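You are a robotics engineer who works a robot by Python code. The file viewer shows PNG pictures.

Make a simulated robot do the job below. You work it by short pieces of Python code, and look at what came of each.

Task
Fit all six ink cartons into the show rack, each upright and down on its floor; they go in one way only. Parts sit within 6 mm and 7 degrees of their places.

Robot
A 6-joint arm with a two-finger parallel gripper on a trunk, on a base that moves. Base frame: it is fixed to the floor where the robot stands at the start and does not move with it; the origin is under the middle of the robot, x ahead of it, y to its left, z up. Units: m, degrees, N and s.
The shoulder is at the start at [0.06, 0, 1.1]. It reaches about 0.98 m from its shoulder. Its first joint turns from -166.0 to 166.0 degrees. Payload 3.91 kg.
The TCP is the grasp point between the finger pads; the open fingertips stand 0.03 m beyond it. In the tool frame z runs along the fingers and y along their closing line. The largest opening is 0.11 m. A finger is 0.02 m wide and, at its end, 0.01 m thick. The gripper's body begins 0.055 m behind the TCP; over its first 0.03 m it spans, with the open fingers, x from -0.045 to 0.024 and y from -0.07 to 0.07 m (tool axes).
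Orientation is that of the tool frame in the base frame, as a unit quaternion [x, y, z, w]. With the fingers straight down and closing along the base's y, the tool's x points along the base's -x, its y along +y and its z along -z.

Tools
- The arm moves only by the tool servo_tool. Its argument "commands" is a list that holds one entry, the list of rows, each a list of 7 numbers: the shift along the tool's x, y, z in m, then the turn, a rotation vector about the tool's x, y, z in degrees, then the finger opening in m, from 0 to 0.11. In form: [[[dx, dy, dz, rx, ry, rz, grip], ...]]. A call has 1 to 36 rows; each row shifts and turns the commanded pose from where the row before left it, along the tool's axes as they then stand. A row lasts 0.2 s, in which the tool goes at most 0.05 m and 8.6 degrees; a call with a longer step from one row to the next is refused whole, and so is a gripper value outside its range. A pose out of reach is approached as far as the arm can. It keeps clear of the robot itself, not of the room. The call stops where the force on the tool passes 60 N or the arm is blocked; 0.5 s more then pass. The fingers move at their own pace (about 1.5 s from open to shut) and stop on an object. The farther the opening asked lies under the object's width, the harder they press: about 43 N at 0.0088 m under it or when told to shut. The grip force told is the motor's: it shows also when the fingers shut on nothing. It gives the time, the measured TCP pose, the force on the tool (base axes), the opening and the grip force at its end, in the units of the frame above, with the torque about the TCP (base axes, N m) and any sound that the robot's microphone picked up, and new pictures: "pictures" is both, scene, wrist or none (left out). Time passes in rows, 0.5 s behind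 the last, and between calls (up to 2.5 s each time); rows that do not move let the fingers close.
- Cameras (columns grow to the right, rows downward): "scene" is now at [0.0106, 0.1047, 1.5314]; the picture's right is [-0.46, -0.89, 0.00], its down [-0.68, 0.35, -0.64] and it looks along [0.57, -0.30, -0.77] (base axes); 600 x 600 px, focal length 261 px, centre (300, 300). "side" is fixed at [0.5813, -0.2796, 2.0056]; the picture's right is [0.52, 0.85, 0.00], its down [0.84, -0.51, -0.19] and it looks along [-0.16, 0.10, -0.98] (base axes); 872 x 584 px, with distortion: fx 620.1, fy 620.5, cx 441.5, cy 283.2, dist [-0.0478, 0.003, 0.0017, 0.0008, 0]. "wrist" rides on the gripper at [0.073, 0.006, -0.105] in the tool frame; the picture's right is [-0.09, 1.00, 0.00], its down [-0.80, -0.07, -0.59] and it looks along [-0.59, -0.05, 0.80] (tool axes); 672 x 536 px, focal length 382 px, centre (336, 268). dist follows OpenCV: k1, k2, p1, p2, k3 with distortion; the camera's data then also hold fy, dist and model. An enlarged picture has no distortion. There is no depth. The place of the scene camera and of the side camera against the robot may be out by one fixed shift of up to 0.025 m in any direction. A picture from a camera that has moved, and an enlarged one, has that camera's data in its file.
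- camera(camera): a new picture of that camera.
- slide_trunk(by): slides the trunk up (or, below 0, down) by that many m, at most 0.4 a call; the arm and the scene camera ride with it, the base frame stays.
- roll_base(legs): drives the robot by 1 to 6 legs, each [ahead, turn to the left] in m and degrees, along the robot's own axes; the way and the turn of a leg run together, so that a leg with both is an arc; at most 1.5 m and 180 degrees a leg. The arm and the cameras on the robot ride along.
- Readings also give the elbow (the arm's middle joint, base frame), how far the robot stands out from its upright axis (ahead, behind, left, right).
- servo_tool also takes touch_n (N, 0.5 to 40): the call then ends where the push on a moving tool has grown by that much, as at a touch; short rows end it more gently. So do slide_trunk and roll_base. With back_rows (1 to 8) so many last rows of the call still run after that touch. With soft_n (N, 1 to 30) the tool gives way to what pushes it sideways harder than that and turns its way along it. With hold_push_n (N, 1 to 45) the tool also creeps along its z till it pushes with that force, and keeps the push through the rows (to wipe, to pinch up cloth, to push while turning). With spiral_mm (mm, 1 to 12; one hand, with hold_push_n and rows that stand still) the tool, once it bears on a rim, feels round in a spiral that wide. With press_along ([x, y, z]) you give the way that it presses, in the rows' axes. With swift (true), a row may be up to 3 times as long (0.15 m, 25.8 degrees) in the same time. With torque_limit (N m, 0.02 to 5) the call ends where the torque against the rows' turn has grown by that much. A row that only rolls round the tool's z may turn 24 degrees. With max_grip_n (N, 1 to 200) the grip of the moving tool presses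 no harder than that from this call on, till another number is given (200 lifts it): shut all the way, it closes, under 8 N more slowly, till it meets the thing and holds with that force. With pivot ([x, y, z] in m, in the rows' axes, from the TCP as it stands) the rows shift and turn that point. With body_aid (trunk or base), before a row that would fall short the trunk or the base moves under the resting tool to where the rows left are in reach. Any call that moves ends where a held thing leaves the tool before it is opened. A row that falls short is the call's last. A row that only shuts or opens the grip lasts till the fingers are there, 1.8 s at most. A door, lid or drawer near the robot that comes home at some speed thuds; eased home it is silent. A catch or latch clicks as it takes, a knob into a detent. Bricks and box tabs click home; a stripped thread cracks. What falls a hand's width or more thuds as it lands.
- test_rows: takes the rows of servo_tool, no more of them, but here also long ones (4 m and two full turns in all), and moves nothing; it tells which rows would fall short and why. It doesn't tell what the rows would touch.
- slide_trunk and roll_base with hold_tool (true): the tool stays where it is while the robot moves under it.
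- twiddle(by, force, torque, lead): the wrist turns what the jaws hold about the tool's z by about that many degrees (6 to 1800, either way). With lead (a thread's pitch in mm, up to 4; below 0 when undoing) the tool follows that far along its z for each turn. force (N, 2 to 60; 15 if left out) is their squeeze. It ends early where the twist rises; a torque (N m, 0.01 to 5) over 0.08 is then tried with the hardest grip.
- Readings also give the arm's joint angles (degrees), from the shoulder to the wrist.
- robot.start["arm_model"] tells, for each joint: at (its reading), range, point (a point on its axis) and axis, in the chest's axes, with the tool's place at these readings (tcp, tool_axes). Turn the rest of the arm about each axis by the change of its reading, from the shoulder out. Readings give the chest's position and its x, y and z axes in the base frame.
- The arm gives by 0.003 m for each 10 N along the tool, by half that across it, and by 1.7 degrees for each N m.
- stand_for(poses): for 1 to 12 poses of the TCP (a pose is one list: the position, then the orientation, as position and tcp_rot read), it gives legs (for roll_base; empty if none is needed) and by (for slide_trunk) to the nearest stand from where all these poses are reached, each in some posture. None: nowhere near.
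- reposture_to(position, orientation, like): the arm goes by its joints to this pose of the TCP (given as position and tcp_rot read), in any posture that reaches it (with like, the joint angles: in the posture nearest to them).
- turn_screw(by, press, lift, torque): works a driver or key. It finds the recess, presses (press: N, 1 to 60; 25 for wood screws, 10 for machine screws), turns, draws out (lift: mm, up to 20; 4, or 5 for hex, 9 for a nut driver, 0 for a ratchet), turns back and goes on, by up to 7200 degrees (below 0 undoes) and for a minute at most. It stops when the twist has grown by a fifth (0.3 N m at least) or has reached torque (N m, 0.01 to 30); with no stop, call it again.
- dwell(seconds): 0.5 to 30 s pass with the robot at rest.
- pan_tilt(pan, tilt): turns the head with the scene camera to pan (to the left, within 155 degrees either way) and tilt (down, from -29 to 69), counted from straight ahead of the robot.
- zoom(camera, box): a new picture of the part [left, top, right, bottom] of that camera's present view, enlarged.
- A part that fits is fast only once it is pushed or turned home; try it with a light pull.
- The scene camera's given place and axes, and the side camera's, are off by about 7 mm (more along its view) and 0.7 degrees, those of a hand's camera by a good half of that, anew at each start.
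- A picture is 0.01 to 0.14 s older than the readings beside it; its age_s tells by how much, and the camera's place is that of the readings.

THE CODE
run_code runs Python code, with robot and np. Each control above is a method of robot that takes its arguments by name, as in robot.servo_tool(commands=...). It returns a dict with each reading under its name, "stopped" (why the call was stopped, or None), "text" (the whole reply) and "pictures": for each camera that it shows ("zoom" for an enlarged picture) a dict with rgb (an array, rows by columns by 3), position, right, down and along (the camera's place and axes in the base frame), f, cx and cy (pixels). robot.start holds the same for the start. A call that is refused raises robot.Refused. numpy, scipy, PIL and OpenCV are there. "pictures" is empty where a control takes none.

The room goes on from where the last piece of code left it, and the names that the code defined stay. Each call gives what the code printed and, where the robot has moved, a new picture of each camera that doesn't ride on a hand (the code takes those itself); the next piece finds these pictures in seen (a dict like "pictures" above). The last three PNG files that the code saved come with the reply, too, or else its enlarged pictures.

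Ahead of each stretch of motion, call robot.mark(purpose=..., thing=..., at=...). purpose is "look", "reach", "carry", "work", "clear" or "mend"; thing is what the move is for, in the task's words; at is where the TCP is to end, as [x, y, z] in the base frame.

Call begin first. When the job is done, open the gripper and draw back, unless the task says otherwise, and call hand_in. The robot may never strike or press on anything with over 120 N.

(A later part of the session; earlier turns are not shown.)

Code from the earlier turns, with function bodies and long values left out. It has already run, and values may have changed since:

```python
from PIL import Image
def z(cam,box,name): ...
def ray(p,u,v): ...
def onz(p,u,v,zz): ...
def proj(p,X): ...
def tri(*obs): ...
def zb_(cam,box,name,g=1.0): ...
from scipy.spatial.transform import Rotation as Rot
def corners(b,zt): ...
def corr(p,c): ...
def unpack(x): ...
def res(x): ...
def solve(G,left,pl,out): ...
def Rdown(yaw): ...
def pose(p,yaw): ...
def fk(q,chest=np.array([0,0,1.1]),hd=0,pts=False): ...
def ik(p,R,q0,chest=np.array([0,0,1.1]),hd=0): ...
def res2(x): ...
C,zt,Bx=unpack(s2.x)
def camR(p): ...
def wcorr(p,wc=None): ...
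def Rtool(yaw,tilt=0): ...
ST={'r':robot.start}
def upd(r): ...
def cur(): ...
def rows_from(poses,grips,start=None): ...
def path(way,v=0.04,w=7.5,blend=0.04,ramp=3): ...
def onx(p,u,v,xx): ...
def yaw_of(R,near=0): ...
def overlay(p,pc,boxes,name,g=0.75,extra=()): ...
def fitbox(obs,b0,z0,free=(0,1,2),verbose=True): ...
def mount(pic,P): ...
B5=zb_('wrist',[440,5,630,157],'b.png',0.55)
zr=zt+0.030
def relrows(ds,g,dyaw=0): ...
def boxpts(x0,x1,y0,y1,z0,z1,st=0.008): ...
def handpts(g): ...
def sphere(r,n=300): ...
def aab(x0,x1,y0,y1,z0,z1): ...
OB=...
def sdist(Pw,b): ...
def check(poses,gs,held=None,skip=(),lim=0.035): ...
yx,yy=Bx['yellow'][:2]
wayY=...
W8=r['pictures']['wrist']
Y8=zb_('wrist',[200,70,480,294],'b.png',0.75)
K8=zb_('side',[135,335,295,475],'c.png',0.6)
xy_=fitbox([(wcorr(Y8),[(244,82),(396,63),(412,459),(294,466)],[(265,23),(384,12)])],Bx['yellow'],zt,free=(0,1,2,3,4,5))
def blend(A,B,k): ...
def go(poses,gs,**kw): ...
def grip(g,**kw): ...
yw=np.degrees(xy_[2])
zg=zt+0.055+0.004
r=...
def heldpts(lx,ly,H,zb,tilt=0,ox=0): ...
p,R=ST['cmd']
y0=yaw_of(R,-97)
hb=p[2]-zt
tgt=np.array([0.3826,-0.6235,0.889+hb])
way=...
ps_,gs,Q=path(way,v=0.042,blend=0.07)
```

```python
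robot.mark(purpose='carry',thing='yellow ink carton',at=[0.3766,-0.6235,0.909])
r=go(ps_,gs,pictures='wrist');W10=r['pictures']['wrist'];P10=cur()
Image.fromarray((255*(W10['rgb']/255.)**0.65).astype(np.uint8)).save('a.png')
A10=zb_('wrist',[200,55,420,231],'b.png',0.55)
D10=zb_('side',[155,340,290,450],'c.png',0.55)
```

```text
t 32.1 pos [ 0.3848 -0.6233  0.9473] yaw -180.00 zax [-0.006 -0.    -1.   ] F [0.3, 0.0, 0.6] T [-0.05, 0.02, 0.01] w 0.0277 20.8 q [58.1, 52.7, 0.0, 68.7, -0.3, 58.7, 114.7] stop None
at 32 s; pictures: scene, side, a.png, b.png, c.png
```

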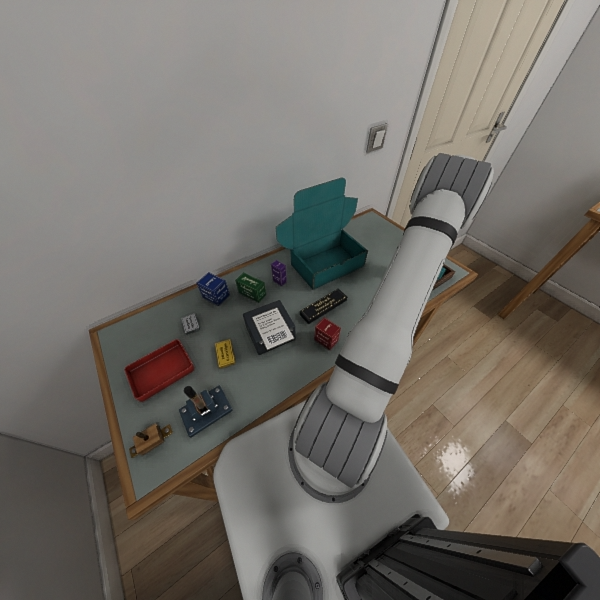

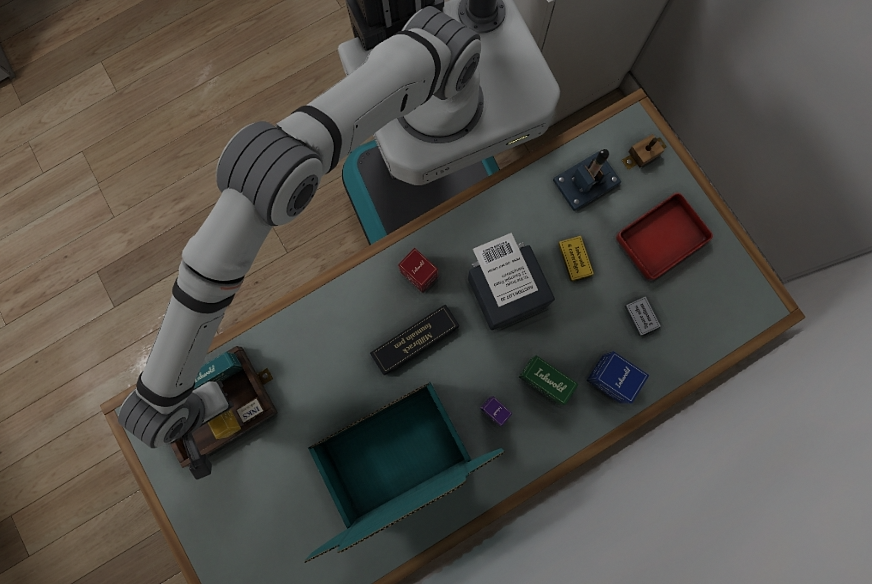

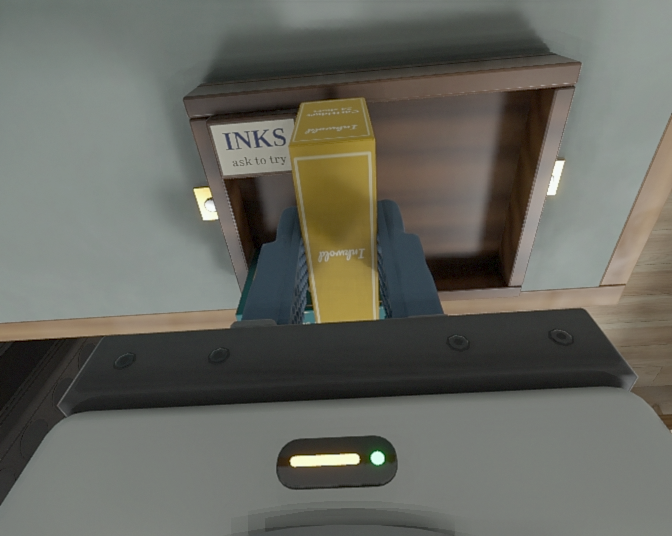

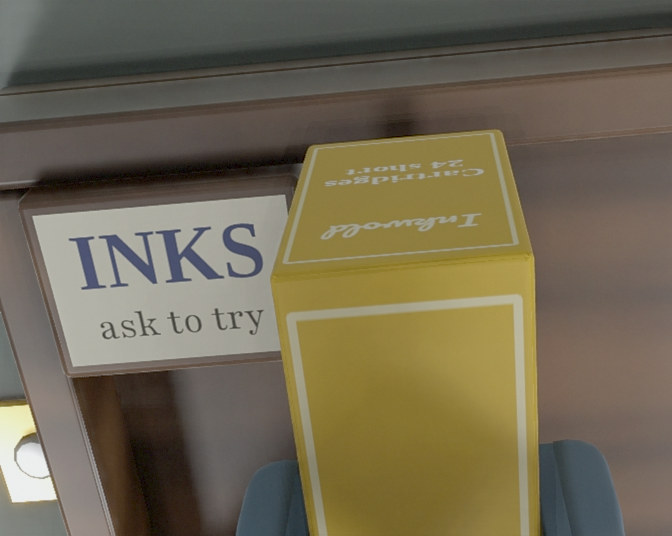

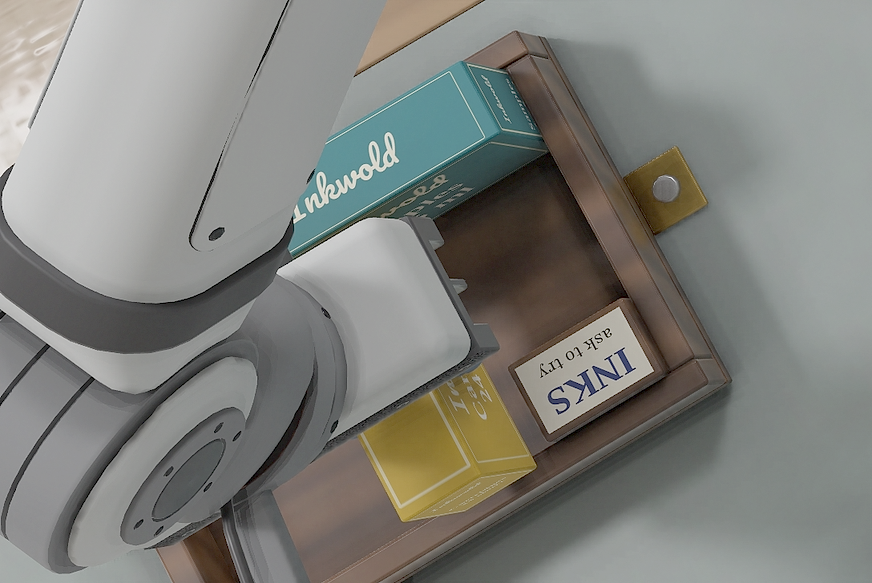

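```python
A10c=wcorr(A10);W10c=wcorr(W10);B5c=wcorr(B5)
zb=0.889
print('carton b',[onz(A10c,*uv,zb) for uv in [(309,145),(501,129)]],'t',[onz(A10c,*uv,zb+.055) for uv in [(271,279),(535,253)]])
print('wall',[onz(A10c,*uv,zr) for uv in [(0,190),(672,132)]],'outer',[onz(A10c,*uv,zr) for uv in [(0,130),(672,70)]])
print('label',[onz(A10c,*uv,zt+.038) for uv in [(32,216),(285,195),(71,367)]],'blk',[onz(A10c,*uv,zt+.038) for uv in [(19,205),(68,377),(297,183)]])
print('label W5',[onz(B5c,*uv,zt+.038) for uv in [(221,208),(418,189),(349,495),(176,508)]],[onz(B5c,*uv,zt+0.038) for uv in [(358,505),(160,521)]])
print('rack',[onz(W10c,*uv,zr) for uv in [(183,99),(581,62),(555,87),(508,286),(521,293)]])
D10c=corr(D10,C['side'])
print('side carton',[onz(D10c,*uv,zb) for uv in [(537,468),(466,511)]],[onz(D10c,*uv,zb+.055) for uv in [(479,476),(402,521)]])
print('side blk',[onz(D10c,*uv,zt+.038) for uv in [(509,367),(548,442),(664,374)]],'wall',onz(D10c,692,358,zr),onz(D10c,330,578,zr))
```

```text
carton b [array([ 0.4285, -0.61  ,  0.889 ]), array([ 0.4283, -0.6376,  0.889 ])] t [array([ 0.4281, -0.6097,  0.944 ]), array([ 0.4285, -0.6377,  0.944 ])]
wall [array([ 0.4219, -0.5575,  0.8713]), array([ 0.4216, -0.6652,  0.8713])] outer [array([ 0.4308, -0.5602,  0.8713]), array([ 0.4305, -0.6648,  0.8713])]
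label [array([ 0.4196, -0.5642,  0.8793]), array([ 0.4194, -0.6042,  0.8793]), array([ 0.3945, -0.5638,  0.8793])] blk [array([ 0.4214, -0.5627,  0.8793]), array([ 0.3928, -0.5629,  0.8793]), array([ 0.421 , -0.6064,  0.8793])]
label W5 [array([ 0.3945, -0.5658,  0.8793]), array([ 0.4196, -0.5659,  0.8793]), array([ 0.4196, -0.6058,  0.8793]), array([ 0.3945, -0.6055,  0.8793])] [array([ 0.4213, -0.6074,  0.8793]), array([ 0.3925, -0.6073,  0.8793])]
rack [array([ 0.4309, -0.5521,  0.8713]), array([ 0.431 , -0.7374,  0.8713]), array([ 0.4213, -0.7283,  0.8713]), array([ 0.2997, -0.7285,  0.8713]), array([ 0.2927, -0.7383,  0.8713])]
side carton [array([ 0.4272, -0.6086,  0.889 ]), array([ 0.4272, -0.6351,  0.889 ])] [array([ 0.427 , -0.6091,  0.944 ]), array([ 0.4266, -0.6361,  0.944 ])]
side blk [array([ 0.3918, -0.6039,  0.8793]), array([ 0.4204, -0.6043,  0.8793]), array([ 0.4211, -0.5606,  0.8793])] wall [ 0.4203 -0.5519  0.8713] [ 0.4204 -0.6897  0.8713]
at 32 s; pictures: none, as the robot has not moved
```

```python
def rel(ds,dyaw=0,tilt=0):
    p,R=ST['cmd'];q=p.copy();Rn=Rot.from_euler('z',dyaw,degrees=True)*R;out=[]
    for d in ds:
        q=q+np.array(d);out.append((q.copy(),Rn))
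    return out
ps_=rel([[-0.0045,0.001,-0.002],[-0.0039,0.001,-0.003]]+[[0,0,-0.005]]*6+[[0,0,-0.003]]*3)
r=go(ps_,[0]*len(ps_),touch_n=4,pictures='wrist');W11=r['pictures']['wrist'];P11=cur()
print(W11['position']-W10['position'])
A11=zb_('wrist',[200,55,420,231],'b.png',0.55)
D11=zb_('side',[155,340,290,450],'c.png',0.55)
```

```text
t 34.9 pos [ 0.3753 -0.6232  0.9071] yaw 179.89 zax [-0.002 -0.002 -1.   ] F [-0.3, -0.9, 1.6] T [-0.02, 0.0, 0.0] w 0.0277 20.4 q [58.8, 54.8, 0.0, 71.2, -0.2, 54.0, 113.9] stop stopped in row 11: the force on the tool changed by as much as was asked; the commanded pose now lies on the row's line, as far along as the tool got
[-0.0108  0.0006 -0.0408]
at 35 s; pictures: scene, side, b.png, c.png
```

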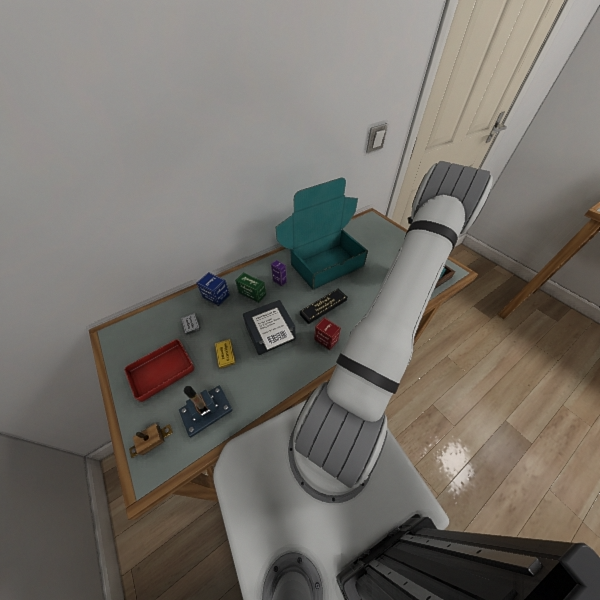

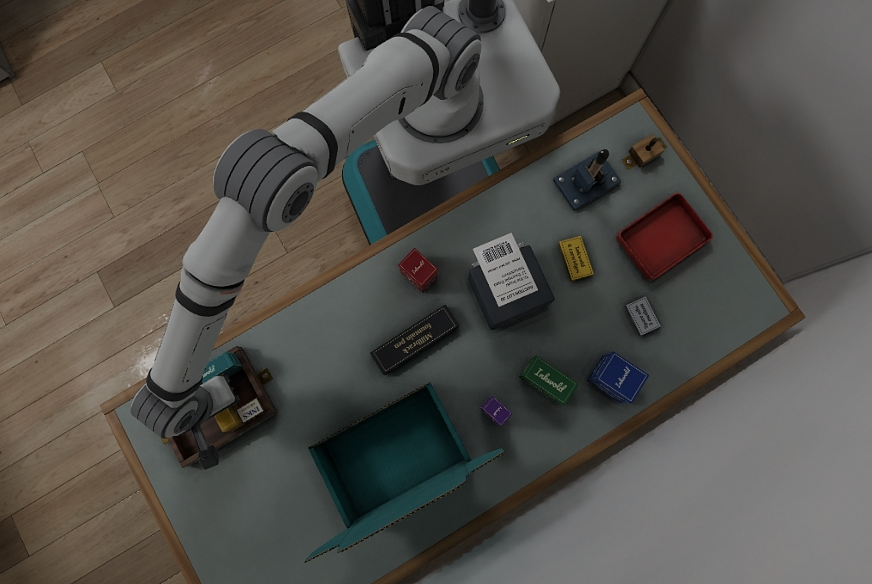

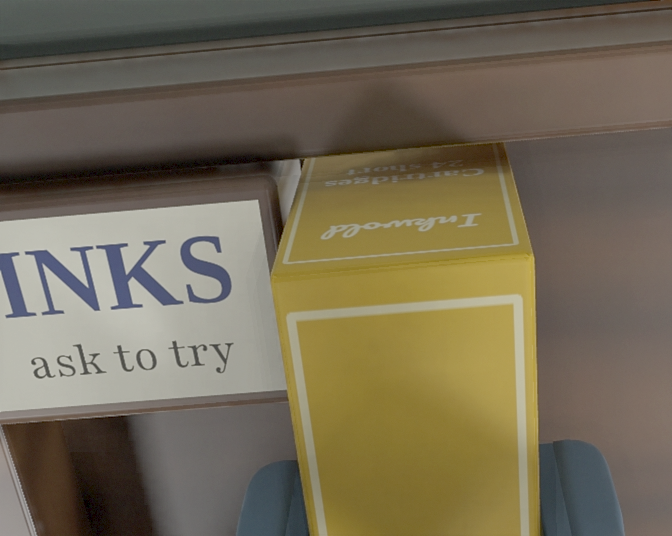

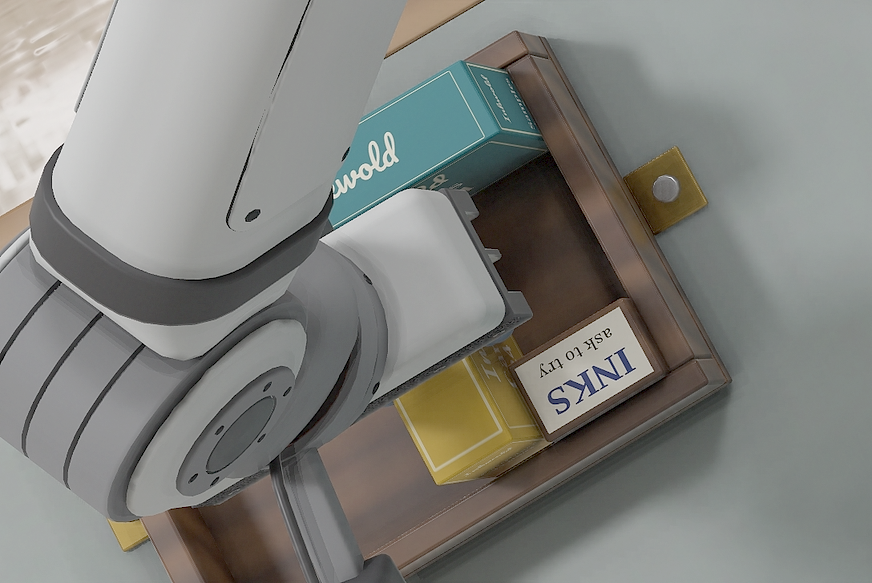

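```python
A11c=wcorr(A11);zb=0.8485
print('t',[onz(A11c,*uv,zb+.055) for uv in [(271,279),(535,253)]],'at rim',[onz(A11c,*uv,zr) for uv in [(304,158),(503,143)]])
print('label',[onz(A11c,*uv,zt+.038) for uv in [(258,200),(285,390)]],'blk',onz(A11c,275,185,zt+.038))
OB['yellow']=aab(.332,.420,-.637,-.608,.849,.904)
gx,gy=Bx['green'][:2]
p,R=ST['cmd'];y0=yaw_of(R,-180)
for yawp in(23.7,-156.3):
    way=[(p,y0,0,0.044),(p+[0,0,0.11],y0,0,0.044),([0.49,-0.22,1.03],y0+(yawp-y0)*0.7,0,0.06),([gx-0.012,gy-0.005,1.01],yawp,0,0.068),([gx,gy,0.966],yawp,0,0.068)]
    ps_,gs,Q=path(way,v=0.042,blend=0.09);check(ps_,gs)
    check([(np.array([gx,gy,0.907]),Rtool(yawp))],[0.068])
    print(robot.test_rows(commands=[rows_from(ps_,gs,ST['cmd'])])['text'])
```

```text
t [array([ 0.418 , -0.6096,  0.9035]), array([ 0.4183, -0.6374,  0.9035])] at rim [array([ 0.4222, -0.6113,  0.8713]), array([ 0.4219, -0.6363,  0.8713])]
label [array([ 0.4198, -0.6059,  0.8793]), array([ 0.3951, -0.6055,  0.8793])] blk [ 0.4213 -0.6083  0.8793]
rows 32 clearances {'yellow': (np.float64(0.0068), 'fing', 0), 'teal': (np.float64(0.034), 'fing', 0), 'rack': (np.float64(0.0188), 'fing', 0), 'block': (np.float64(0.0127), 'fing', 0), 'green': (np.float64(0.0348), 'fing', 31)}
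rows 1 clearances {'green': (np.float64(0.0124), 'fing', 0)}
every row is in reach
rows 19 clearances {'yellow': (np.float64(0.0068), 'fing', 0), 'teal': (np.float64(0.034), 'fing', 0), 'rack': (np.float64(0.019), 'fing', 0), 'block': (np.float64(0.0129), 'fing', 0), 'green': (np.float64(0.0348), 'fing', 18)}
rows 1 clearances {'green': (np.float64(0.0124), 'fing', 0)}
every row is in reach
at 35 s; pictures: scene, side
```

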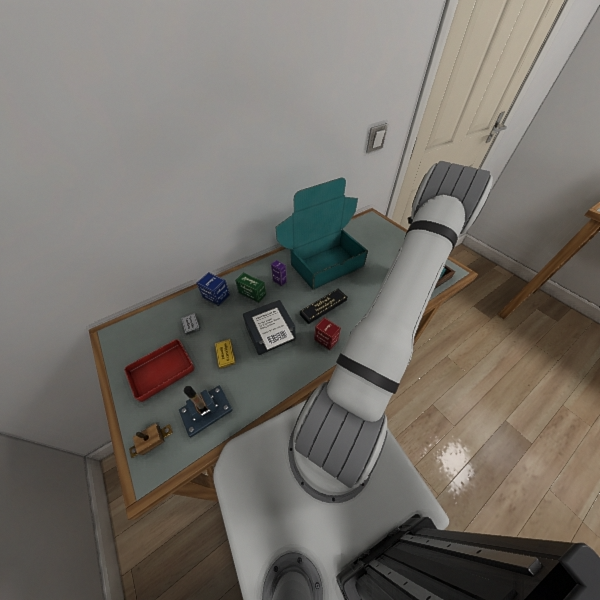

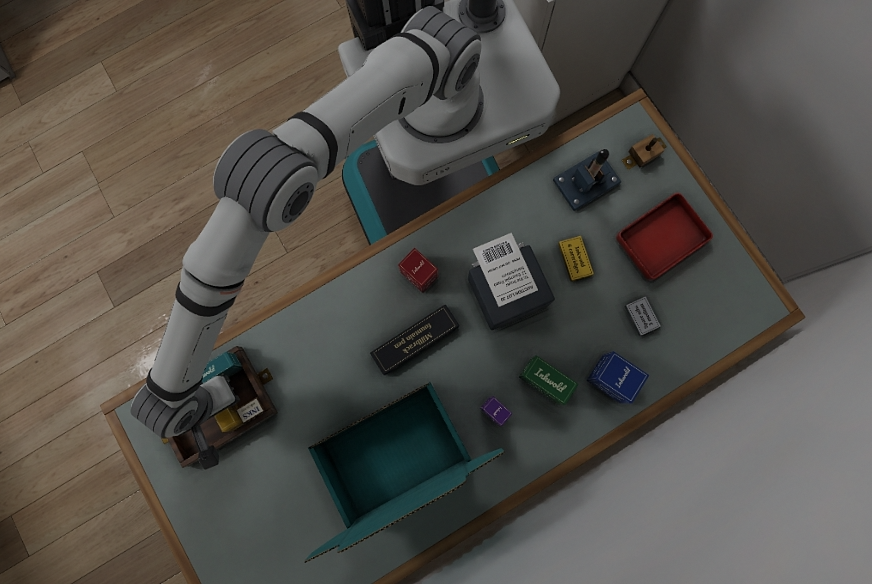

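```python
robot.mark(purpose='clear',thing='yellow ink carton',at=[float(p[0]),float(p[1]),1.0])
r=grip(0.044)
robot.mark(purpose='reach',thing='green ink carton',at=[float(gx),float(gy),0.907])
r=go(ps_,gs,pictures='wrist');W12=r['pictures']['wrist']
overlay(W12,wcorr(W12),[corners(Bx[n],zt) for n in('blue','green','purple')],'a.png')
G12=zb_('wrist',[200,60,480,284],'b.png',0.7)
K12=zb_('side',[135,335,295,475],'c.png',0.6)
```

```text
t 35.7 pos [ 0.3754 -0.6232  0.9068] yaw 179.89 zax [-0.002 -0.002 -1.   ] F [-0.3, -0.1, -0.4] T [-0.01, 0.03, -0.02] w 0.0435 0.1 q [58.8, 54.9, 0.0, 71.1, -0.2, 54.0, 113.9] stop None
t 40.1 pos [ 0.6353 -0.1063  0.9655] yaw -156.57 zax [-0.0028  0.0035 -1.    ] F [1.2, -0.3, 0.2] T [-0.02, 0.0, 0.0] w 0.0671 0.0 q [3.0, 34.1, 0.0, 101.8, 0.1, 44.2, 146.0] stop None
at 40 s; pictures: scene, side, a.png, b.png, c.png
```

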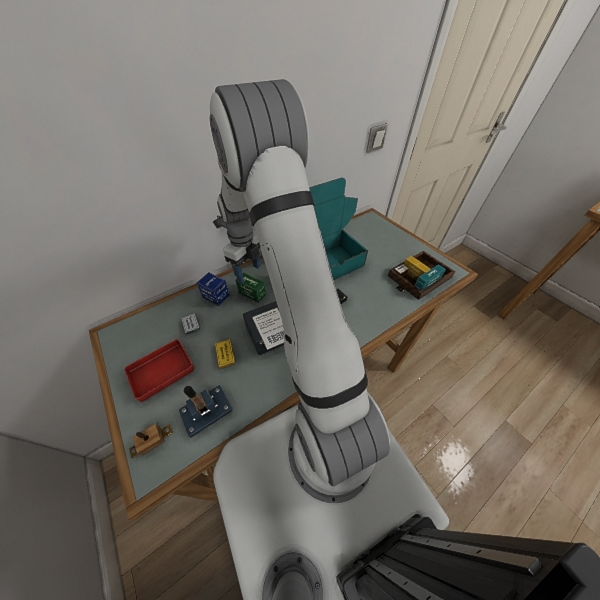

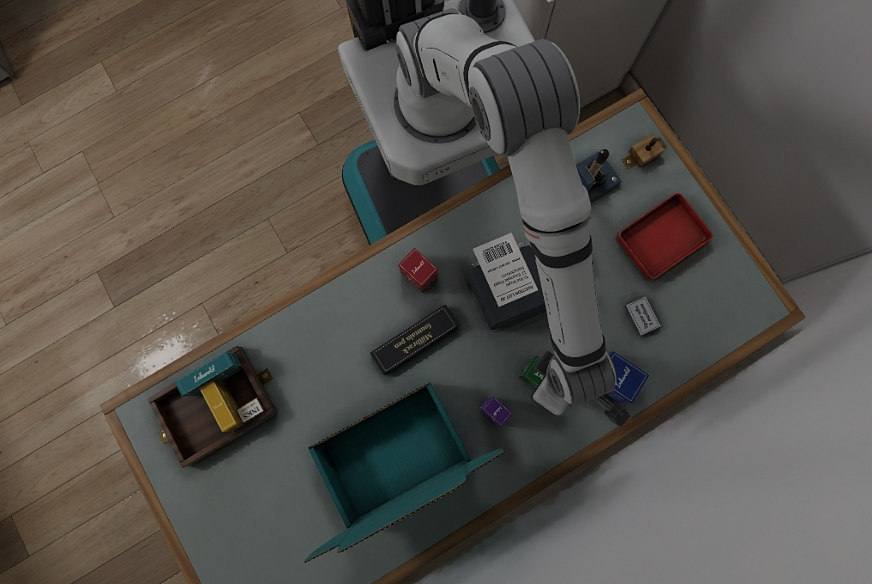

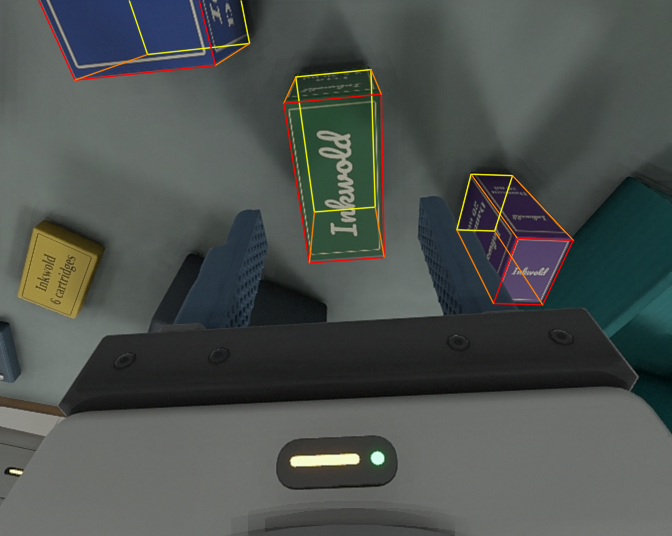

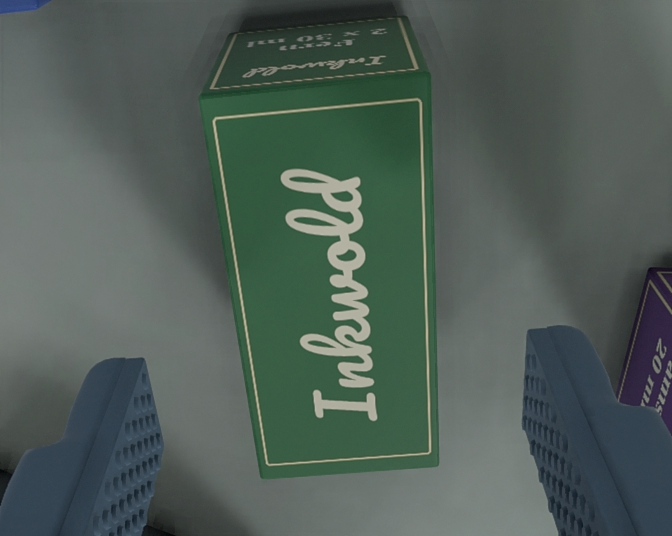

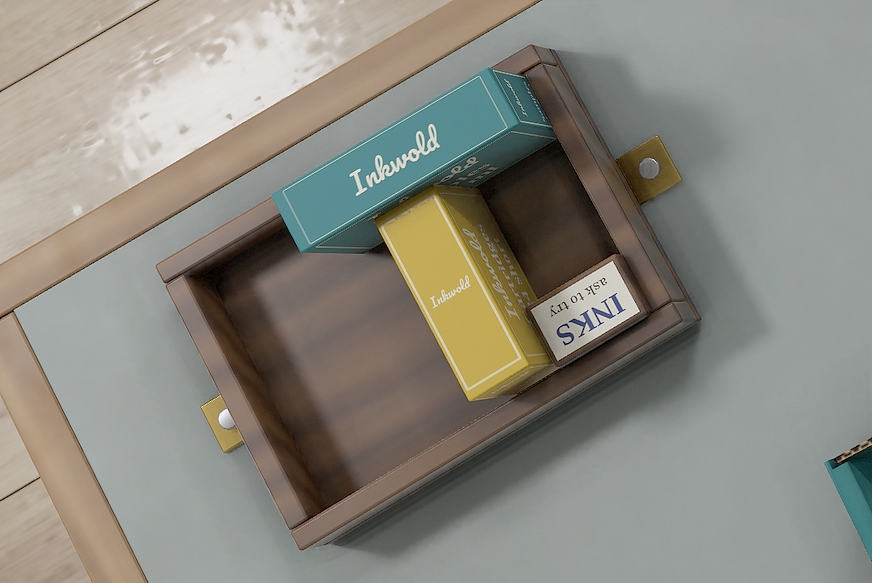

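```python
xg=fitbox([(wcorr(G12),[(200,97),(431,72),(439,466),(260,479)],[(231,33),(406,15)])],Bx['green'],zt,free=(0,1,2,3,4,5))
xyl=fitbox([(corr(K12,C['side']),[(374,219),(436,183),(530,366),(469,402)],[])],np.r_[.375,-.622,0,Bx['yellow'][3:]],0.8493,free=(0,1,2,3,4))
p,R=ST['cmd'];yw=np.degrees(xg[2])-180;zg=zt+0.062+0.003
ps_,gs,Q=path([(p,yaw_of(R,-156),0,0.068),([*xg[:2],p[2]-0.02],yw,0,0.068),([*xg[:2],zg],yw,0,0.068)],v=0.022,blend=0.01,ramp=2)
if np.linalg.norm(xg[:2]-p[:2])<0.006:
    r=go(ps_,gs)
    r=grip(0,max_grip_n=25,pictures='wrist');W13=r['pictures']['wrist']
    Image.fromarray(W13['rgb']).save('b.png')
    p,R=ST['cmd'];y0=yaw_of(R,-156);hb=p[2]-zt;print(hb)
    tgt=np.array([0.3990,-0.688,0.886+hb])
    way=[(p,y0,0,0),(p+[-0.005,0,0.125],y0,0,0),([0.50,-0.20,1.035],-135,0,0),([0.40,-0.685,1.03],-90.2,0,0),(tgt,-90.2,0,0)]
    ps_,gs,Q=path(way,v=0.04,blend=0.06)
    check(ps_,[0.043]*len(ps_),held=heldpts(.088,.043,.062,hb),skip=('green',))
    print(robot.test_rows(commands=[rows_from(ps_,gs,ST['cmd'])])['text']);print(Q[:6],Q[-6:])
```

```text
xy [ 0.6388 -0.1049] yaw 23.75 dims [85.8539 42.1535 63.8269] z0 0.8413 rms 0.84
xy [ 0.3736 -0.62  ] yaw -0.78 dims [87.5791 28.869  55.0452] z0 0.8493 rms 0.33
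t 41.3 pos [ 0.6404 -0.104   0.907 ] yaw -155.99 zax [ 0.0052 -0.005  -1.    ] F [0.2, -0.2, -1.0] T [-0.01, 0.0, -0.02] w 0.0671 0.2 q [2.6, 40.0, 0.0, 102.4, -0.2, 37.4, 146.2] stop None
t 43.0 pos [ 0.6403 -0.104   0.9073] yaw -155.99 zax [ 0.0047 -0.0031 -1.    ] F [-0.7, 0.4, -0.4] T [0.0, 0.02, 0.01] w 0.0434 24.9 q [2.6, 39.9, 0.0, 102.4, -0.2, 37.4, 146.2] stop None
0.06523484790883982
rows 23 clearances {'blue': (np.float64(0.0275), 'held', 0), 'yellow': (np.float64(0.0064), 'held', 21), 'rack': (np.float64(0.014), 'held', 22)}
every row is in reach
[[   0.6388   -0.1046    0.9196 -156.1578    0.        0.    ]
 [   0.6378   -0.1046    0.9456 -156.1578    0.        0.    ]
 [   0.6355   -0.1051    0.9845 -156.0468    0.        0.    ]
 [   0.621    -0.1144    1.0186 -153.9774    0.        0.    ]
 [   0.5916   -0.1349    1.0324 -149.4305    0.        0.    ]
 [   0.5598   -0.1575    1.0335 -144.4199    0.        0.    ]] [[  0.4191  -0.5925   1.031  -98.7433   0.       0.    ]
 [  0.4112  -0.6308   1.0304 -95.2111   0.       0.    ]
 [  0.4035  -0.6677   1.022  -91.8232   0.       0.    ]
 [  0.3995  -0.6865   0.9903 -90.2      0.       0.    ]
 [  0.3992  -0.6875   0.9642 -90.2      0.       0.    ]
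 [  0.399   -0.688    0.9512 -90.2      0.       0.    ]]
at 43 s; pictures: scene, side, b.png
```

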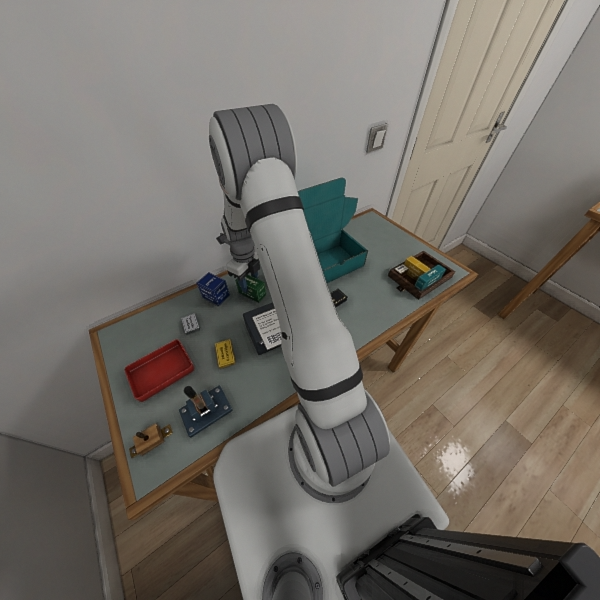

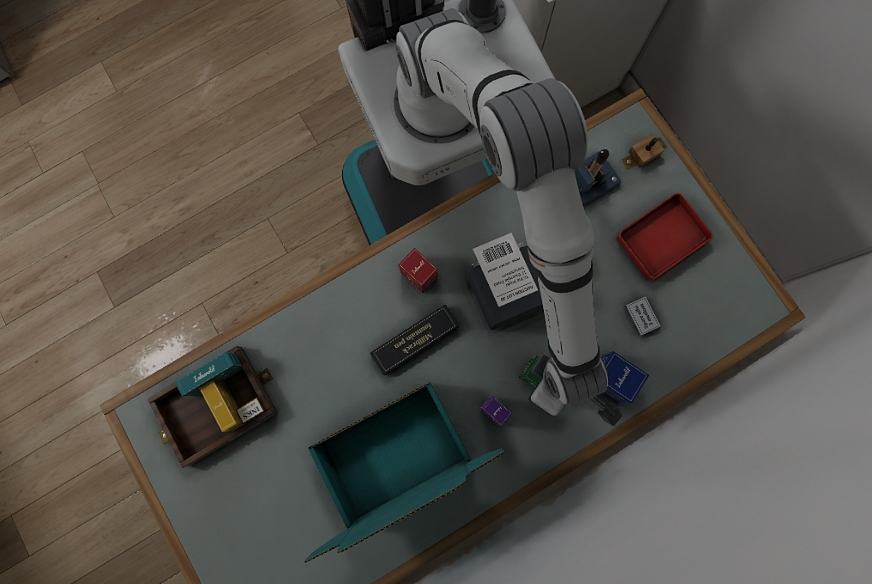

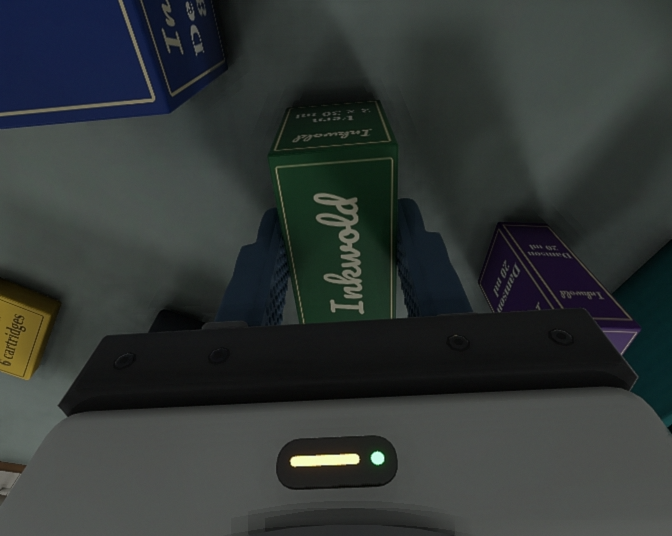

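```python
tgt=np.array([0.3985,-0.6835,0.913+hb])
way=[(p,y0,0,0),(p+[-0.005,0,0.125],y0,0,0),([0.50,-0.20,1.035],-135,0,0),([0.40,-0.678,1.035],-90.2,0,0),(tgt,-90.2,0,0)]
ps_,gs,Q=path(way,v=0.04,blend=0.06)
check(ps_,[0.043]*len(ps_),held=heldpts(.088,.043,.062,hb),skip=('green',))
robot.mark(purpose='carry',thing='green ink carton',at=[0.3985,-0.6825,0.915])
r=go(ps_,gs,pictures='wrist');W14=r['pictures']['wrist']
del OB['green']
Image.fromarray((255*(W14['rgb']/255.)**0.65).astype(np.uint8)).save('a.png')
A14=zb_('wrist',[220,45,440,221],'b.png',0.55)
D14=zb_('side',[135,360,290,480],'c.png',0.55)
```

```text
rows 22 clearances {'blue': (np.float64(0.0275), 'held', 0), 'yellow': (np.float64(0.0093), 'held', 21)}
t 47.9 pos [ 0.3971 -0.684   0.9766] yaw -90.00 zax [ 0.0042  0.0014 -1.    ] F [-0.3, 0.7, -1.5] T [0.0, -0.02, 0.02] w 0.0434 24.8 q [59.3, 61.6, 0.0, 45.7, 0.2, 72.6, 23.3] stop None
at 48 s; pictures: scene, side, a.png, b.png, c.png
```

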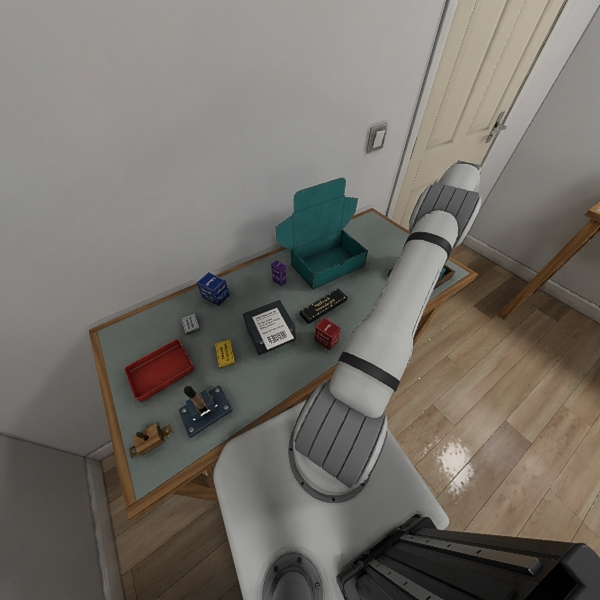

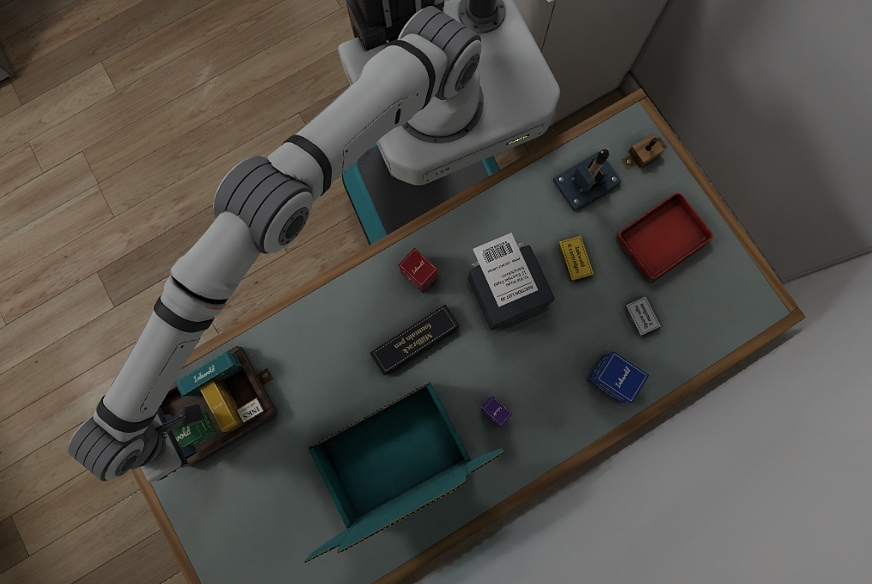

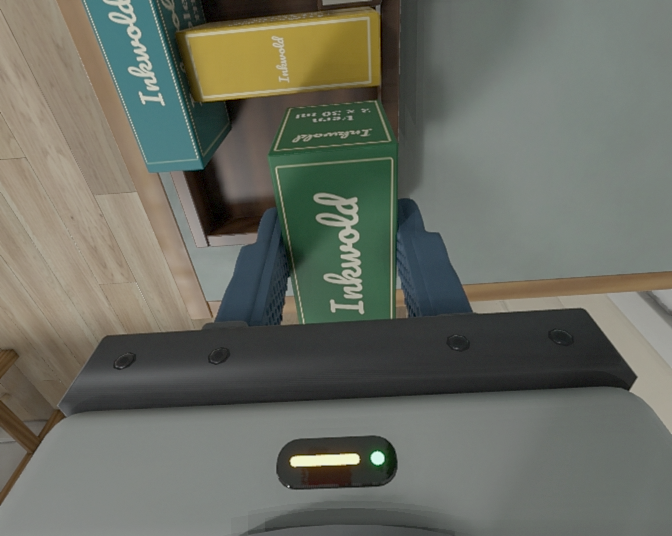

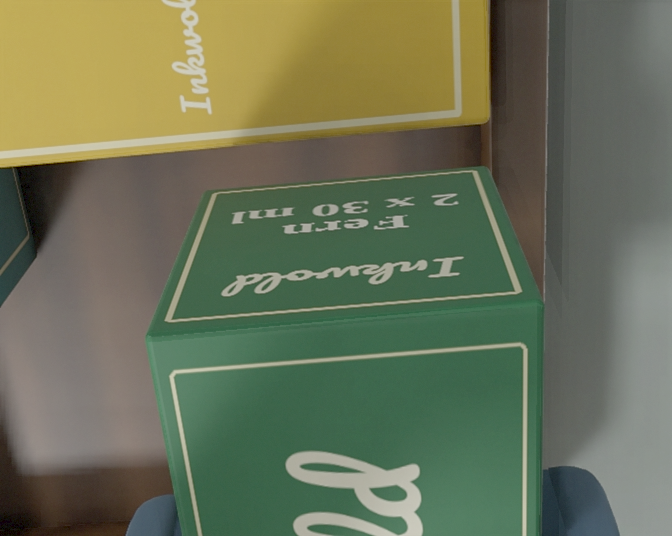

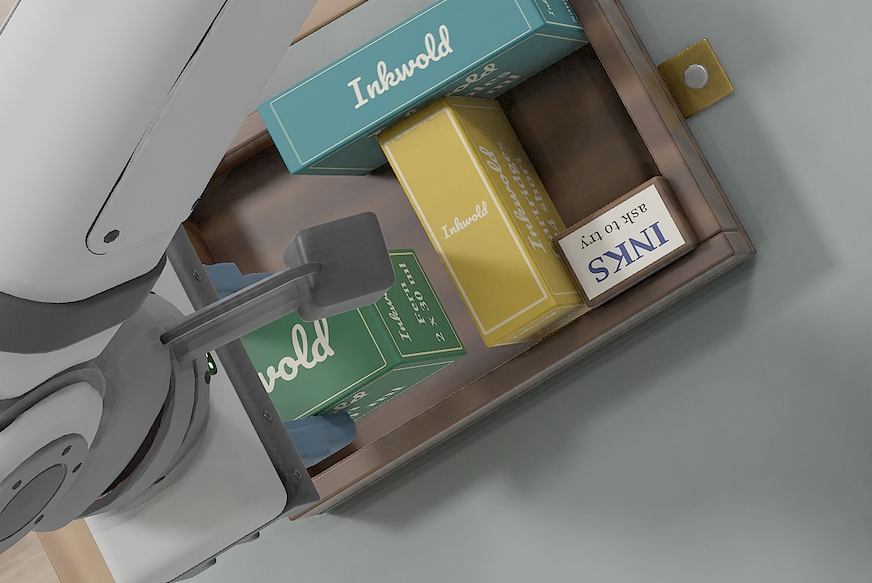

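```python
A14c=wcorr(A14);W14c=wcorr(W14);D14c=corr(D14,C['side'])
x14=fitbox([(A14c,[(146,336),(544,299)],[(206,191),(488,166)])],np.r_[0.398,-0.684,np.radians(-90.1),0.088,0.0436,0.063],0.912,free=(0,1,5,6))
zb=0.912;H=0.063
print('carton b',[onz(A14c,*uv,zb) for uv in [(206,191),(488,166)]],'t',[onz(A14c,*uv,zb+H) for uv in [(146,336),(544,299)]])
print('yellow',[onz(A14c,*uv,0.9043) for uv in [(0,167),(489,123),(489,0)]])
print('wall in',[onz(A14c,*uv,zr) for uv in [(492,20),(491,160)]],'out',[onz(A14c,*uv,zr) for uv in [(550,5),(545,270)]])
print('rack',[onz(W14c,*uv,zr) for uv in [(196,248),(206,235),(255,232)]])
print('side carton',[onz(D14c,*uv,zb) for uv in [(467,352),(413,249)]],[onz(D14c,*uv,zb+H) for uv in [(403,356),(285,421)]])
print('side yellow',[onz(D14c,*uv,0.9043) for uv in [(378,136),(486,347)]],'wall',[onz(D14c,*uv,zr) for uv in [(719,233),(330,472)]])
E14=zb_('wrist',[160,130,300,260],'a.png',0.55)
```

```text
xy [ 0.3961 -0.6884] yaw -90.10 dims [88.     43.6    62.6051] z0 0.9081 rms 1.63
carton b [array([ 0.3753, -0.6436,  0.912 ]), array([ 0.4177, -0.6437,  0.912 ])] t [array([ 0.375, -0.643,  0.975]), array([ 0.4172, -0.6428,  0.975 ])]
yellow [array([ 0.3431, -0.6391,  0.9043]), array([ 0.4187, -0.6393,  0.9043]), array([ 0.419 , -0.6231,  0.9043])]
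wall in [array([ 0.4227, -0.6298,  0.8713]), array([ 0.4222, -0.6521,  0.8713])] out [array([ 0.4325, -0.6284,  0.8713]), array([ 0.4322, -0.6727,  0.8713])]
rack [array([ 0.2912, -0.7399,  0.8713]), array([ 0.3012, -0.7301,  0.8713]), array([ 0.3351, -0.7307,  0.8713])]
side carton [array([ 0.4158, -0.639 ,  0.912 ]), array([ 0.3739, -0.6389,  0.912 ])] [array([ 0.4148, -0.6372,  0.975 ]), array([ 0.413 , -0.6804,  0.975 ])]
side yellow [array([ 0.3301, -0.6337,  0.9043]), array([ 0.4167, -0.635 ,  0.9043])] wall [array([ 0.4208, -0.5526,  0.8713]), array([ 0.4216, -0.715 ,  0.8713])]
at 48 s; pictures: a.png
```

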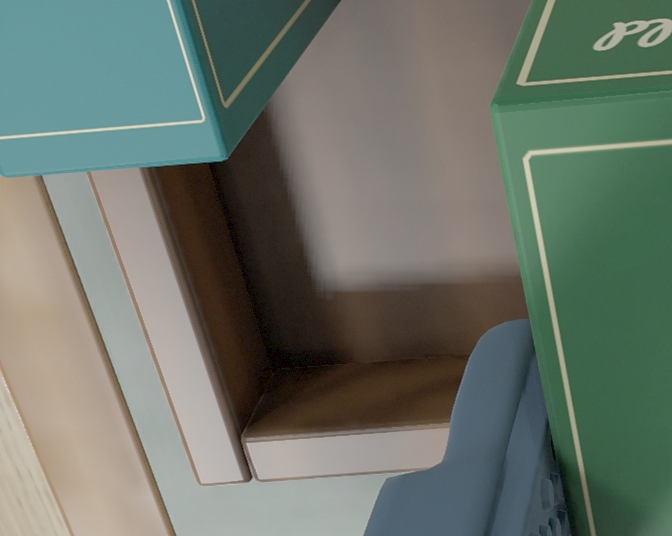

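```python
print([onz(wcorr(E14),*uv,zr) for uv in [(243,434),(448,421),(255,482)]])
ps_=rel([[0.0032,0.0027,-0.003]]+[[0,0,-0.005]]*11+[[0,0,-0.003]]*3)
r=go(ps_,[0]*len(ps_),touch_n=4,pictures='wrist');W15=r['pictures']['wrist']
print(W15['position']-W14['position'])
Image.fromarray((255*(W15['rgb']/255.)**0.65).astype(np.uint8)).save('a.png')
A15=zb_('wrist',[230,70,450,246],'b.png',0.55)
D15=zb_('side',[135,360,290,480],'c.png',0.55)
```

```text
[array([ 0.3022, -0.7304,  0.8713]), array([ 0.3366, -0.7309,  0.8713]), array([ 0.3015, -0.7399,  0.8713])]
t 51.7 pos [ 0.4016 -0.6814  0.916 ] yaw -90.08 zax [ 0.0042  0.0014 -1.    ] F [-0.4, 1.4, -1.0] T [0.01, -0.02, 0.01] w 0.0434 24.6 q [58.9, 65.3, 0.0, 48.1, 0.3, 66.6, 23.6] stop stopped in row 15: the force on the tool changed by as much as was asked; the commanded pose now lies on the row's line, as far along as the tool got
[ 0.0032  0.0024 -0.0617]
at 52 s; pictures: scene, side, a.png, b.png, c.png
```

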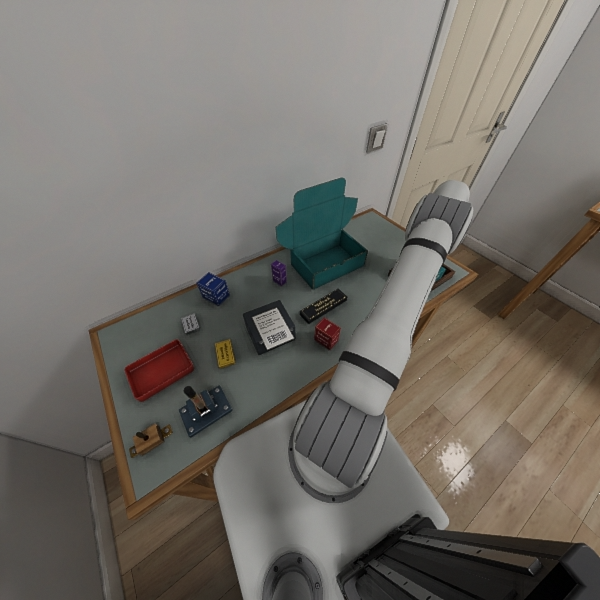

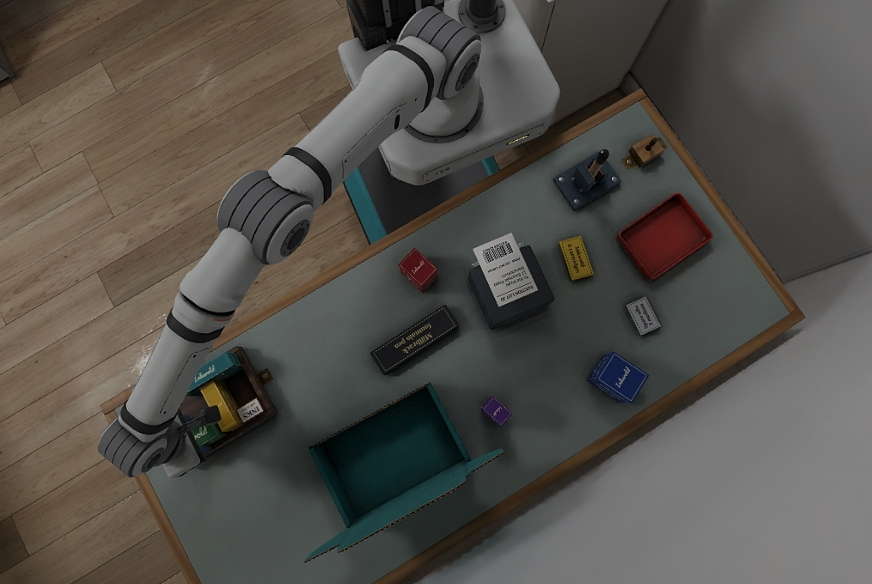

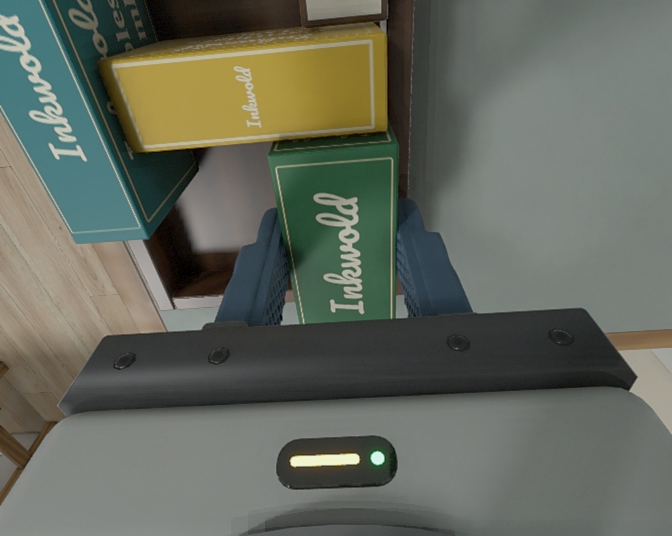

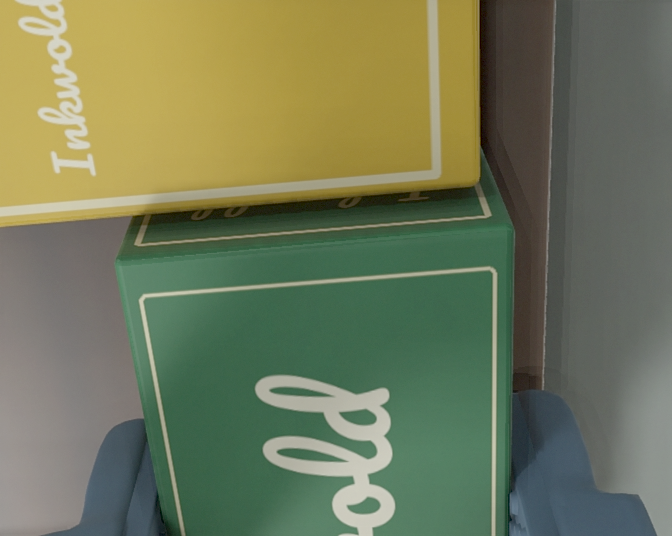

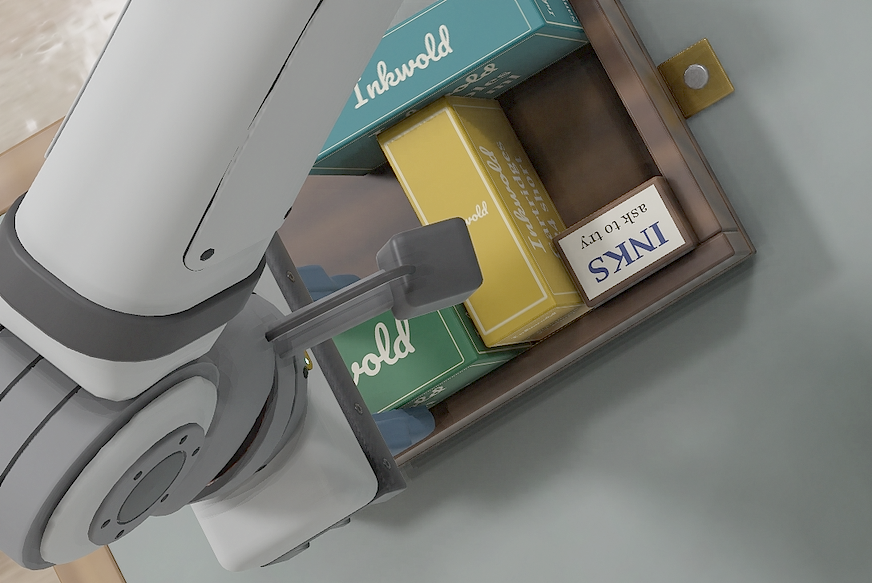

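```python
OB['green']=aab(.377,.4215,-.728,-.639,.849,.912)
rx,ry=Bx['red'][:2]
p,R=ST['cmd'];y0=yaw_of(R,-90)
way=[(p,y0,0,0.062),(p+[0,0,0.10],y0,0,0.062),([rx+0.004,ry-0.03,1.015],-164.4,0,0.066),([rx,ry,0.972],-164.4,0,0.066)]
ps_,gs,Q=path(way,v=0.042,blend=0.05);check(ps_,gs)
t=robot.test_rows(commands=[rows_from(ps_+[(np.array([rx,ry,0.9285]),Rtool(-164.4))],list(gs)+[0.066],ST['cmd'])])['text'];print(t)
if 'every row' in t:
    robot.mark(purpose='clear',thing='green ink carton',at=[float(p[0]),float(p[1]),1.0])
    r=grip(0.062)
    robot.mark(purpose='reach',thing='red ink carton',at=[float(rx),float(ry),0.9285])
    r=go(ps_,gs,pictures='wrist');W16=r['pictures']['wrist']
    overlay(W16,wcorr(W16),[corners(Bx['red'],zt)],'a.png')
    R16=zb_('wrist',[220,85,460,277],'b.png',0.7)
    K16=zb_('side',[135,335,295,475],'c.png',0.6)
```

```text
rows 16 clearances {'yellow': (np.float64(0.0343), 'fing', 0), 'teal': (np.float64(0.0289), 'fing', 0), 'rack': (np.float64(0.0279), 'fing', 0), 'green': (np.float64(0.0064), 'fing', 0), 'printer': (np.float64(0.0244), 'fing', 15), 'red': (np.float64(0.034), 'fing', 15)}
every row is in reach
t 52.4 pos [ 0.4017 -0.6815  0.9158] yaw -90.00 zax [ 0.0042  0.0014 -1.    ] F [-0.2, -1.3, -0.3] T [0.02, 0.02, 0.0] w 0.0623 0.0 q [58.9, 65.4, 0.0, 47.9, 0.2, 66.6, 23.6] stop None
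t 56.1 pos [ 0.3478 -0.1962  0.9719] yaw -164.71 zax [ 0.0005 -0.004  -1.    ] F [0.0, 0.1, 0.6] T [0.01, 0.0, 0.03] w 0.0653 0.1 q [30.4, 9.5, 0.0, 143.3, -0.2, 27.2, 127.1] stop None
at 56 s; pictures: scene, side, a.png, b.png, c.png
```

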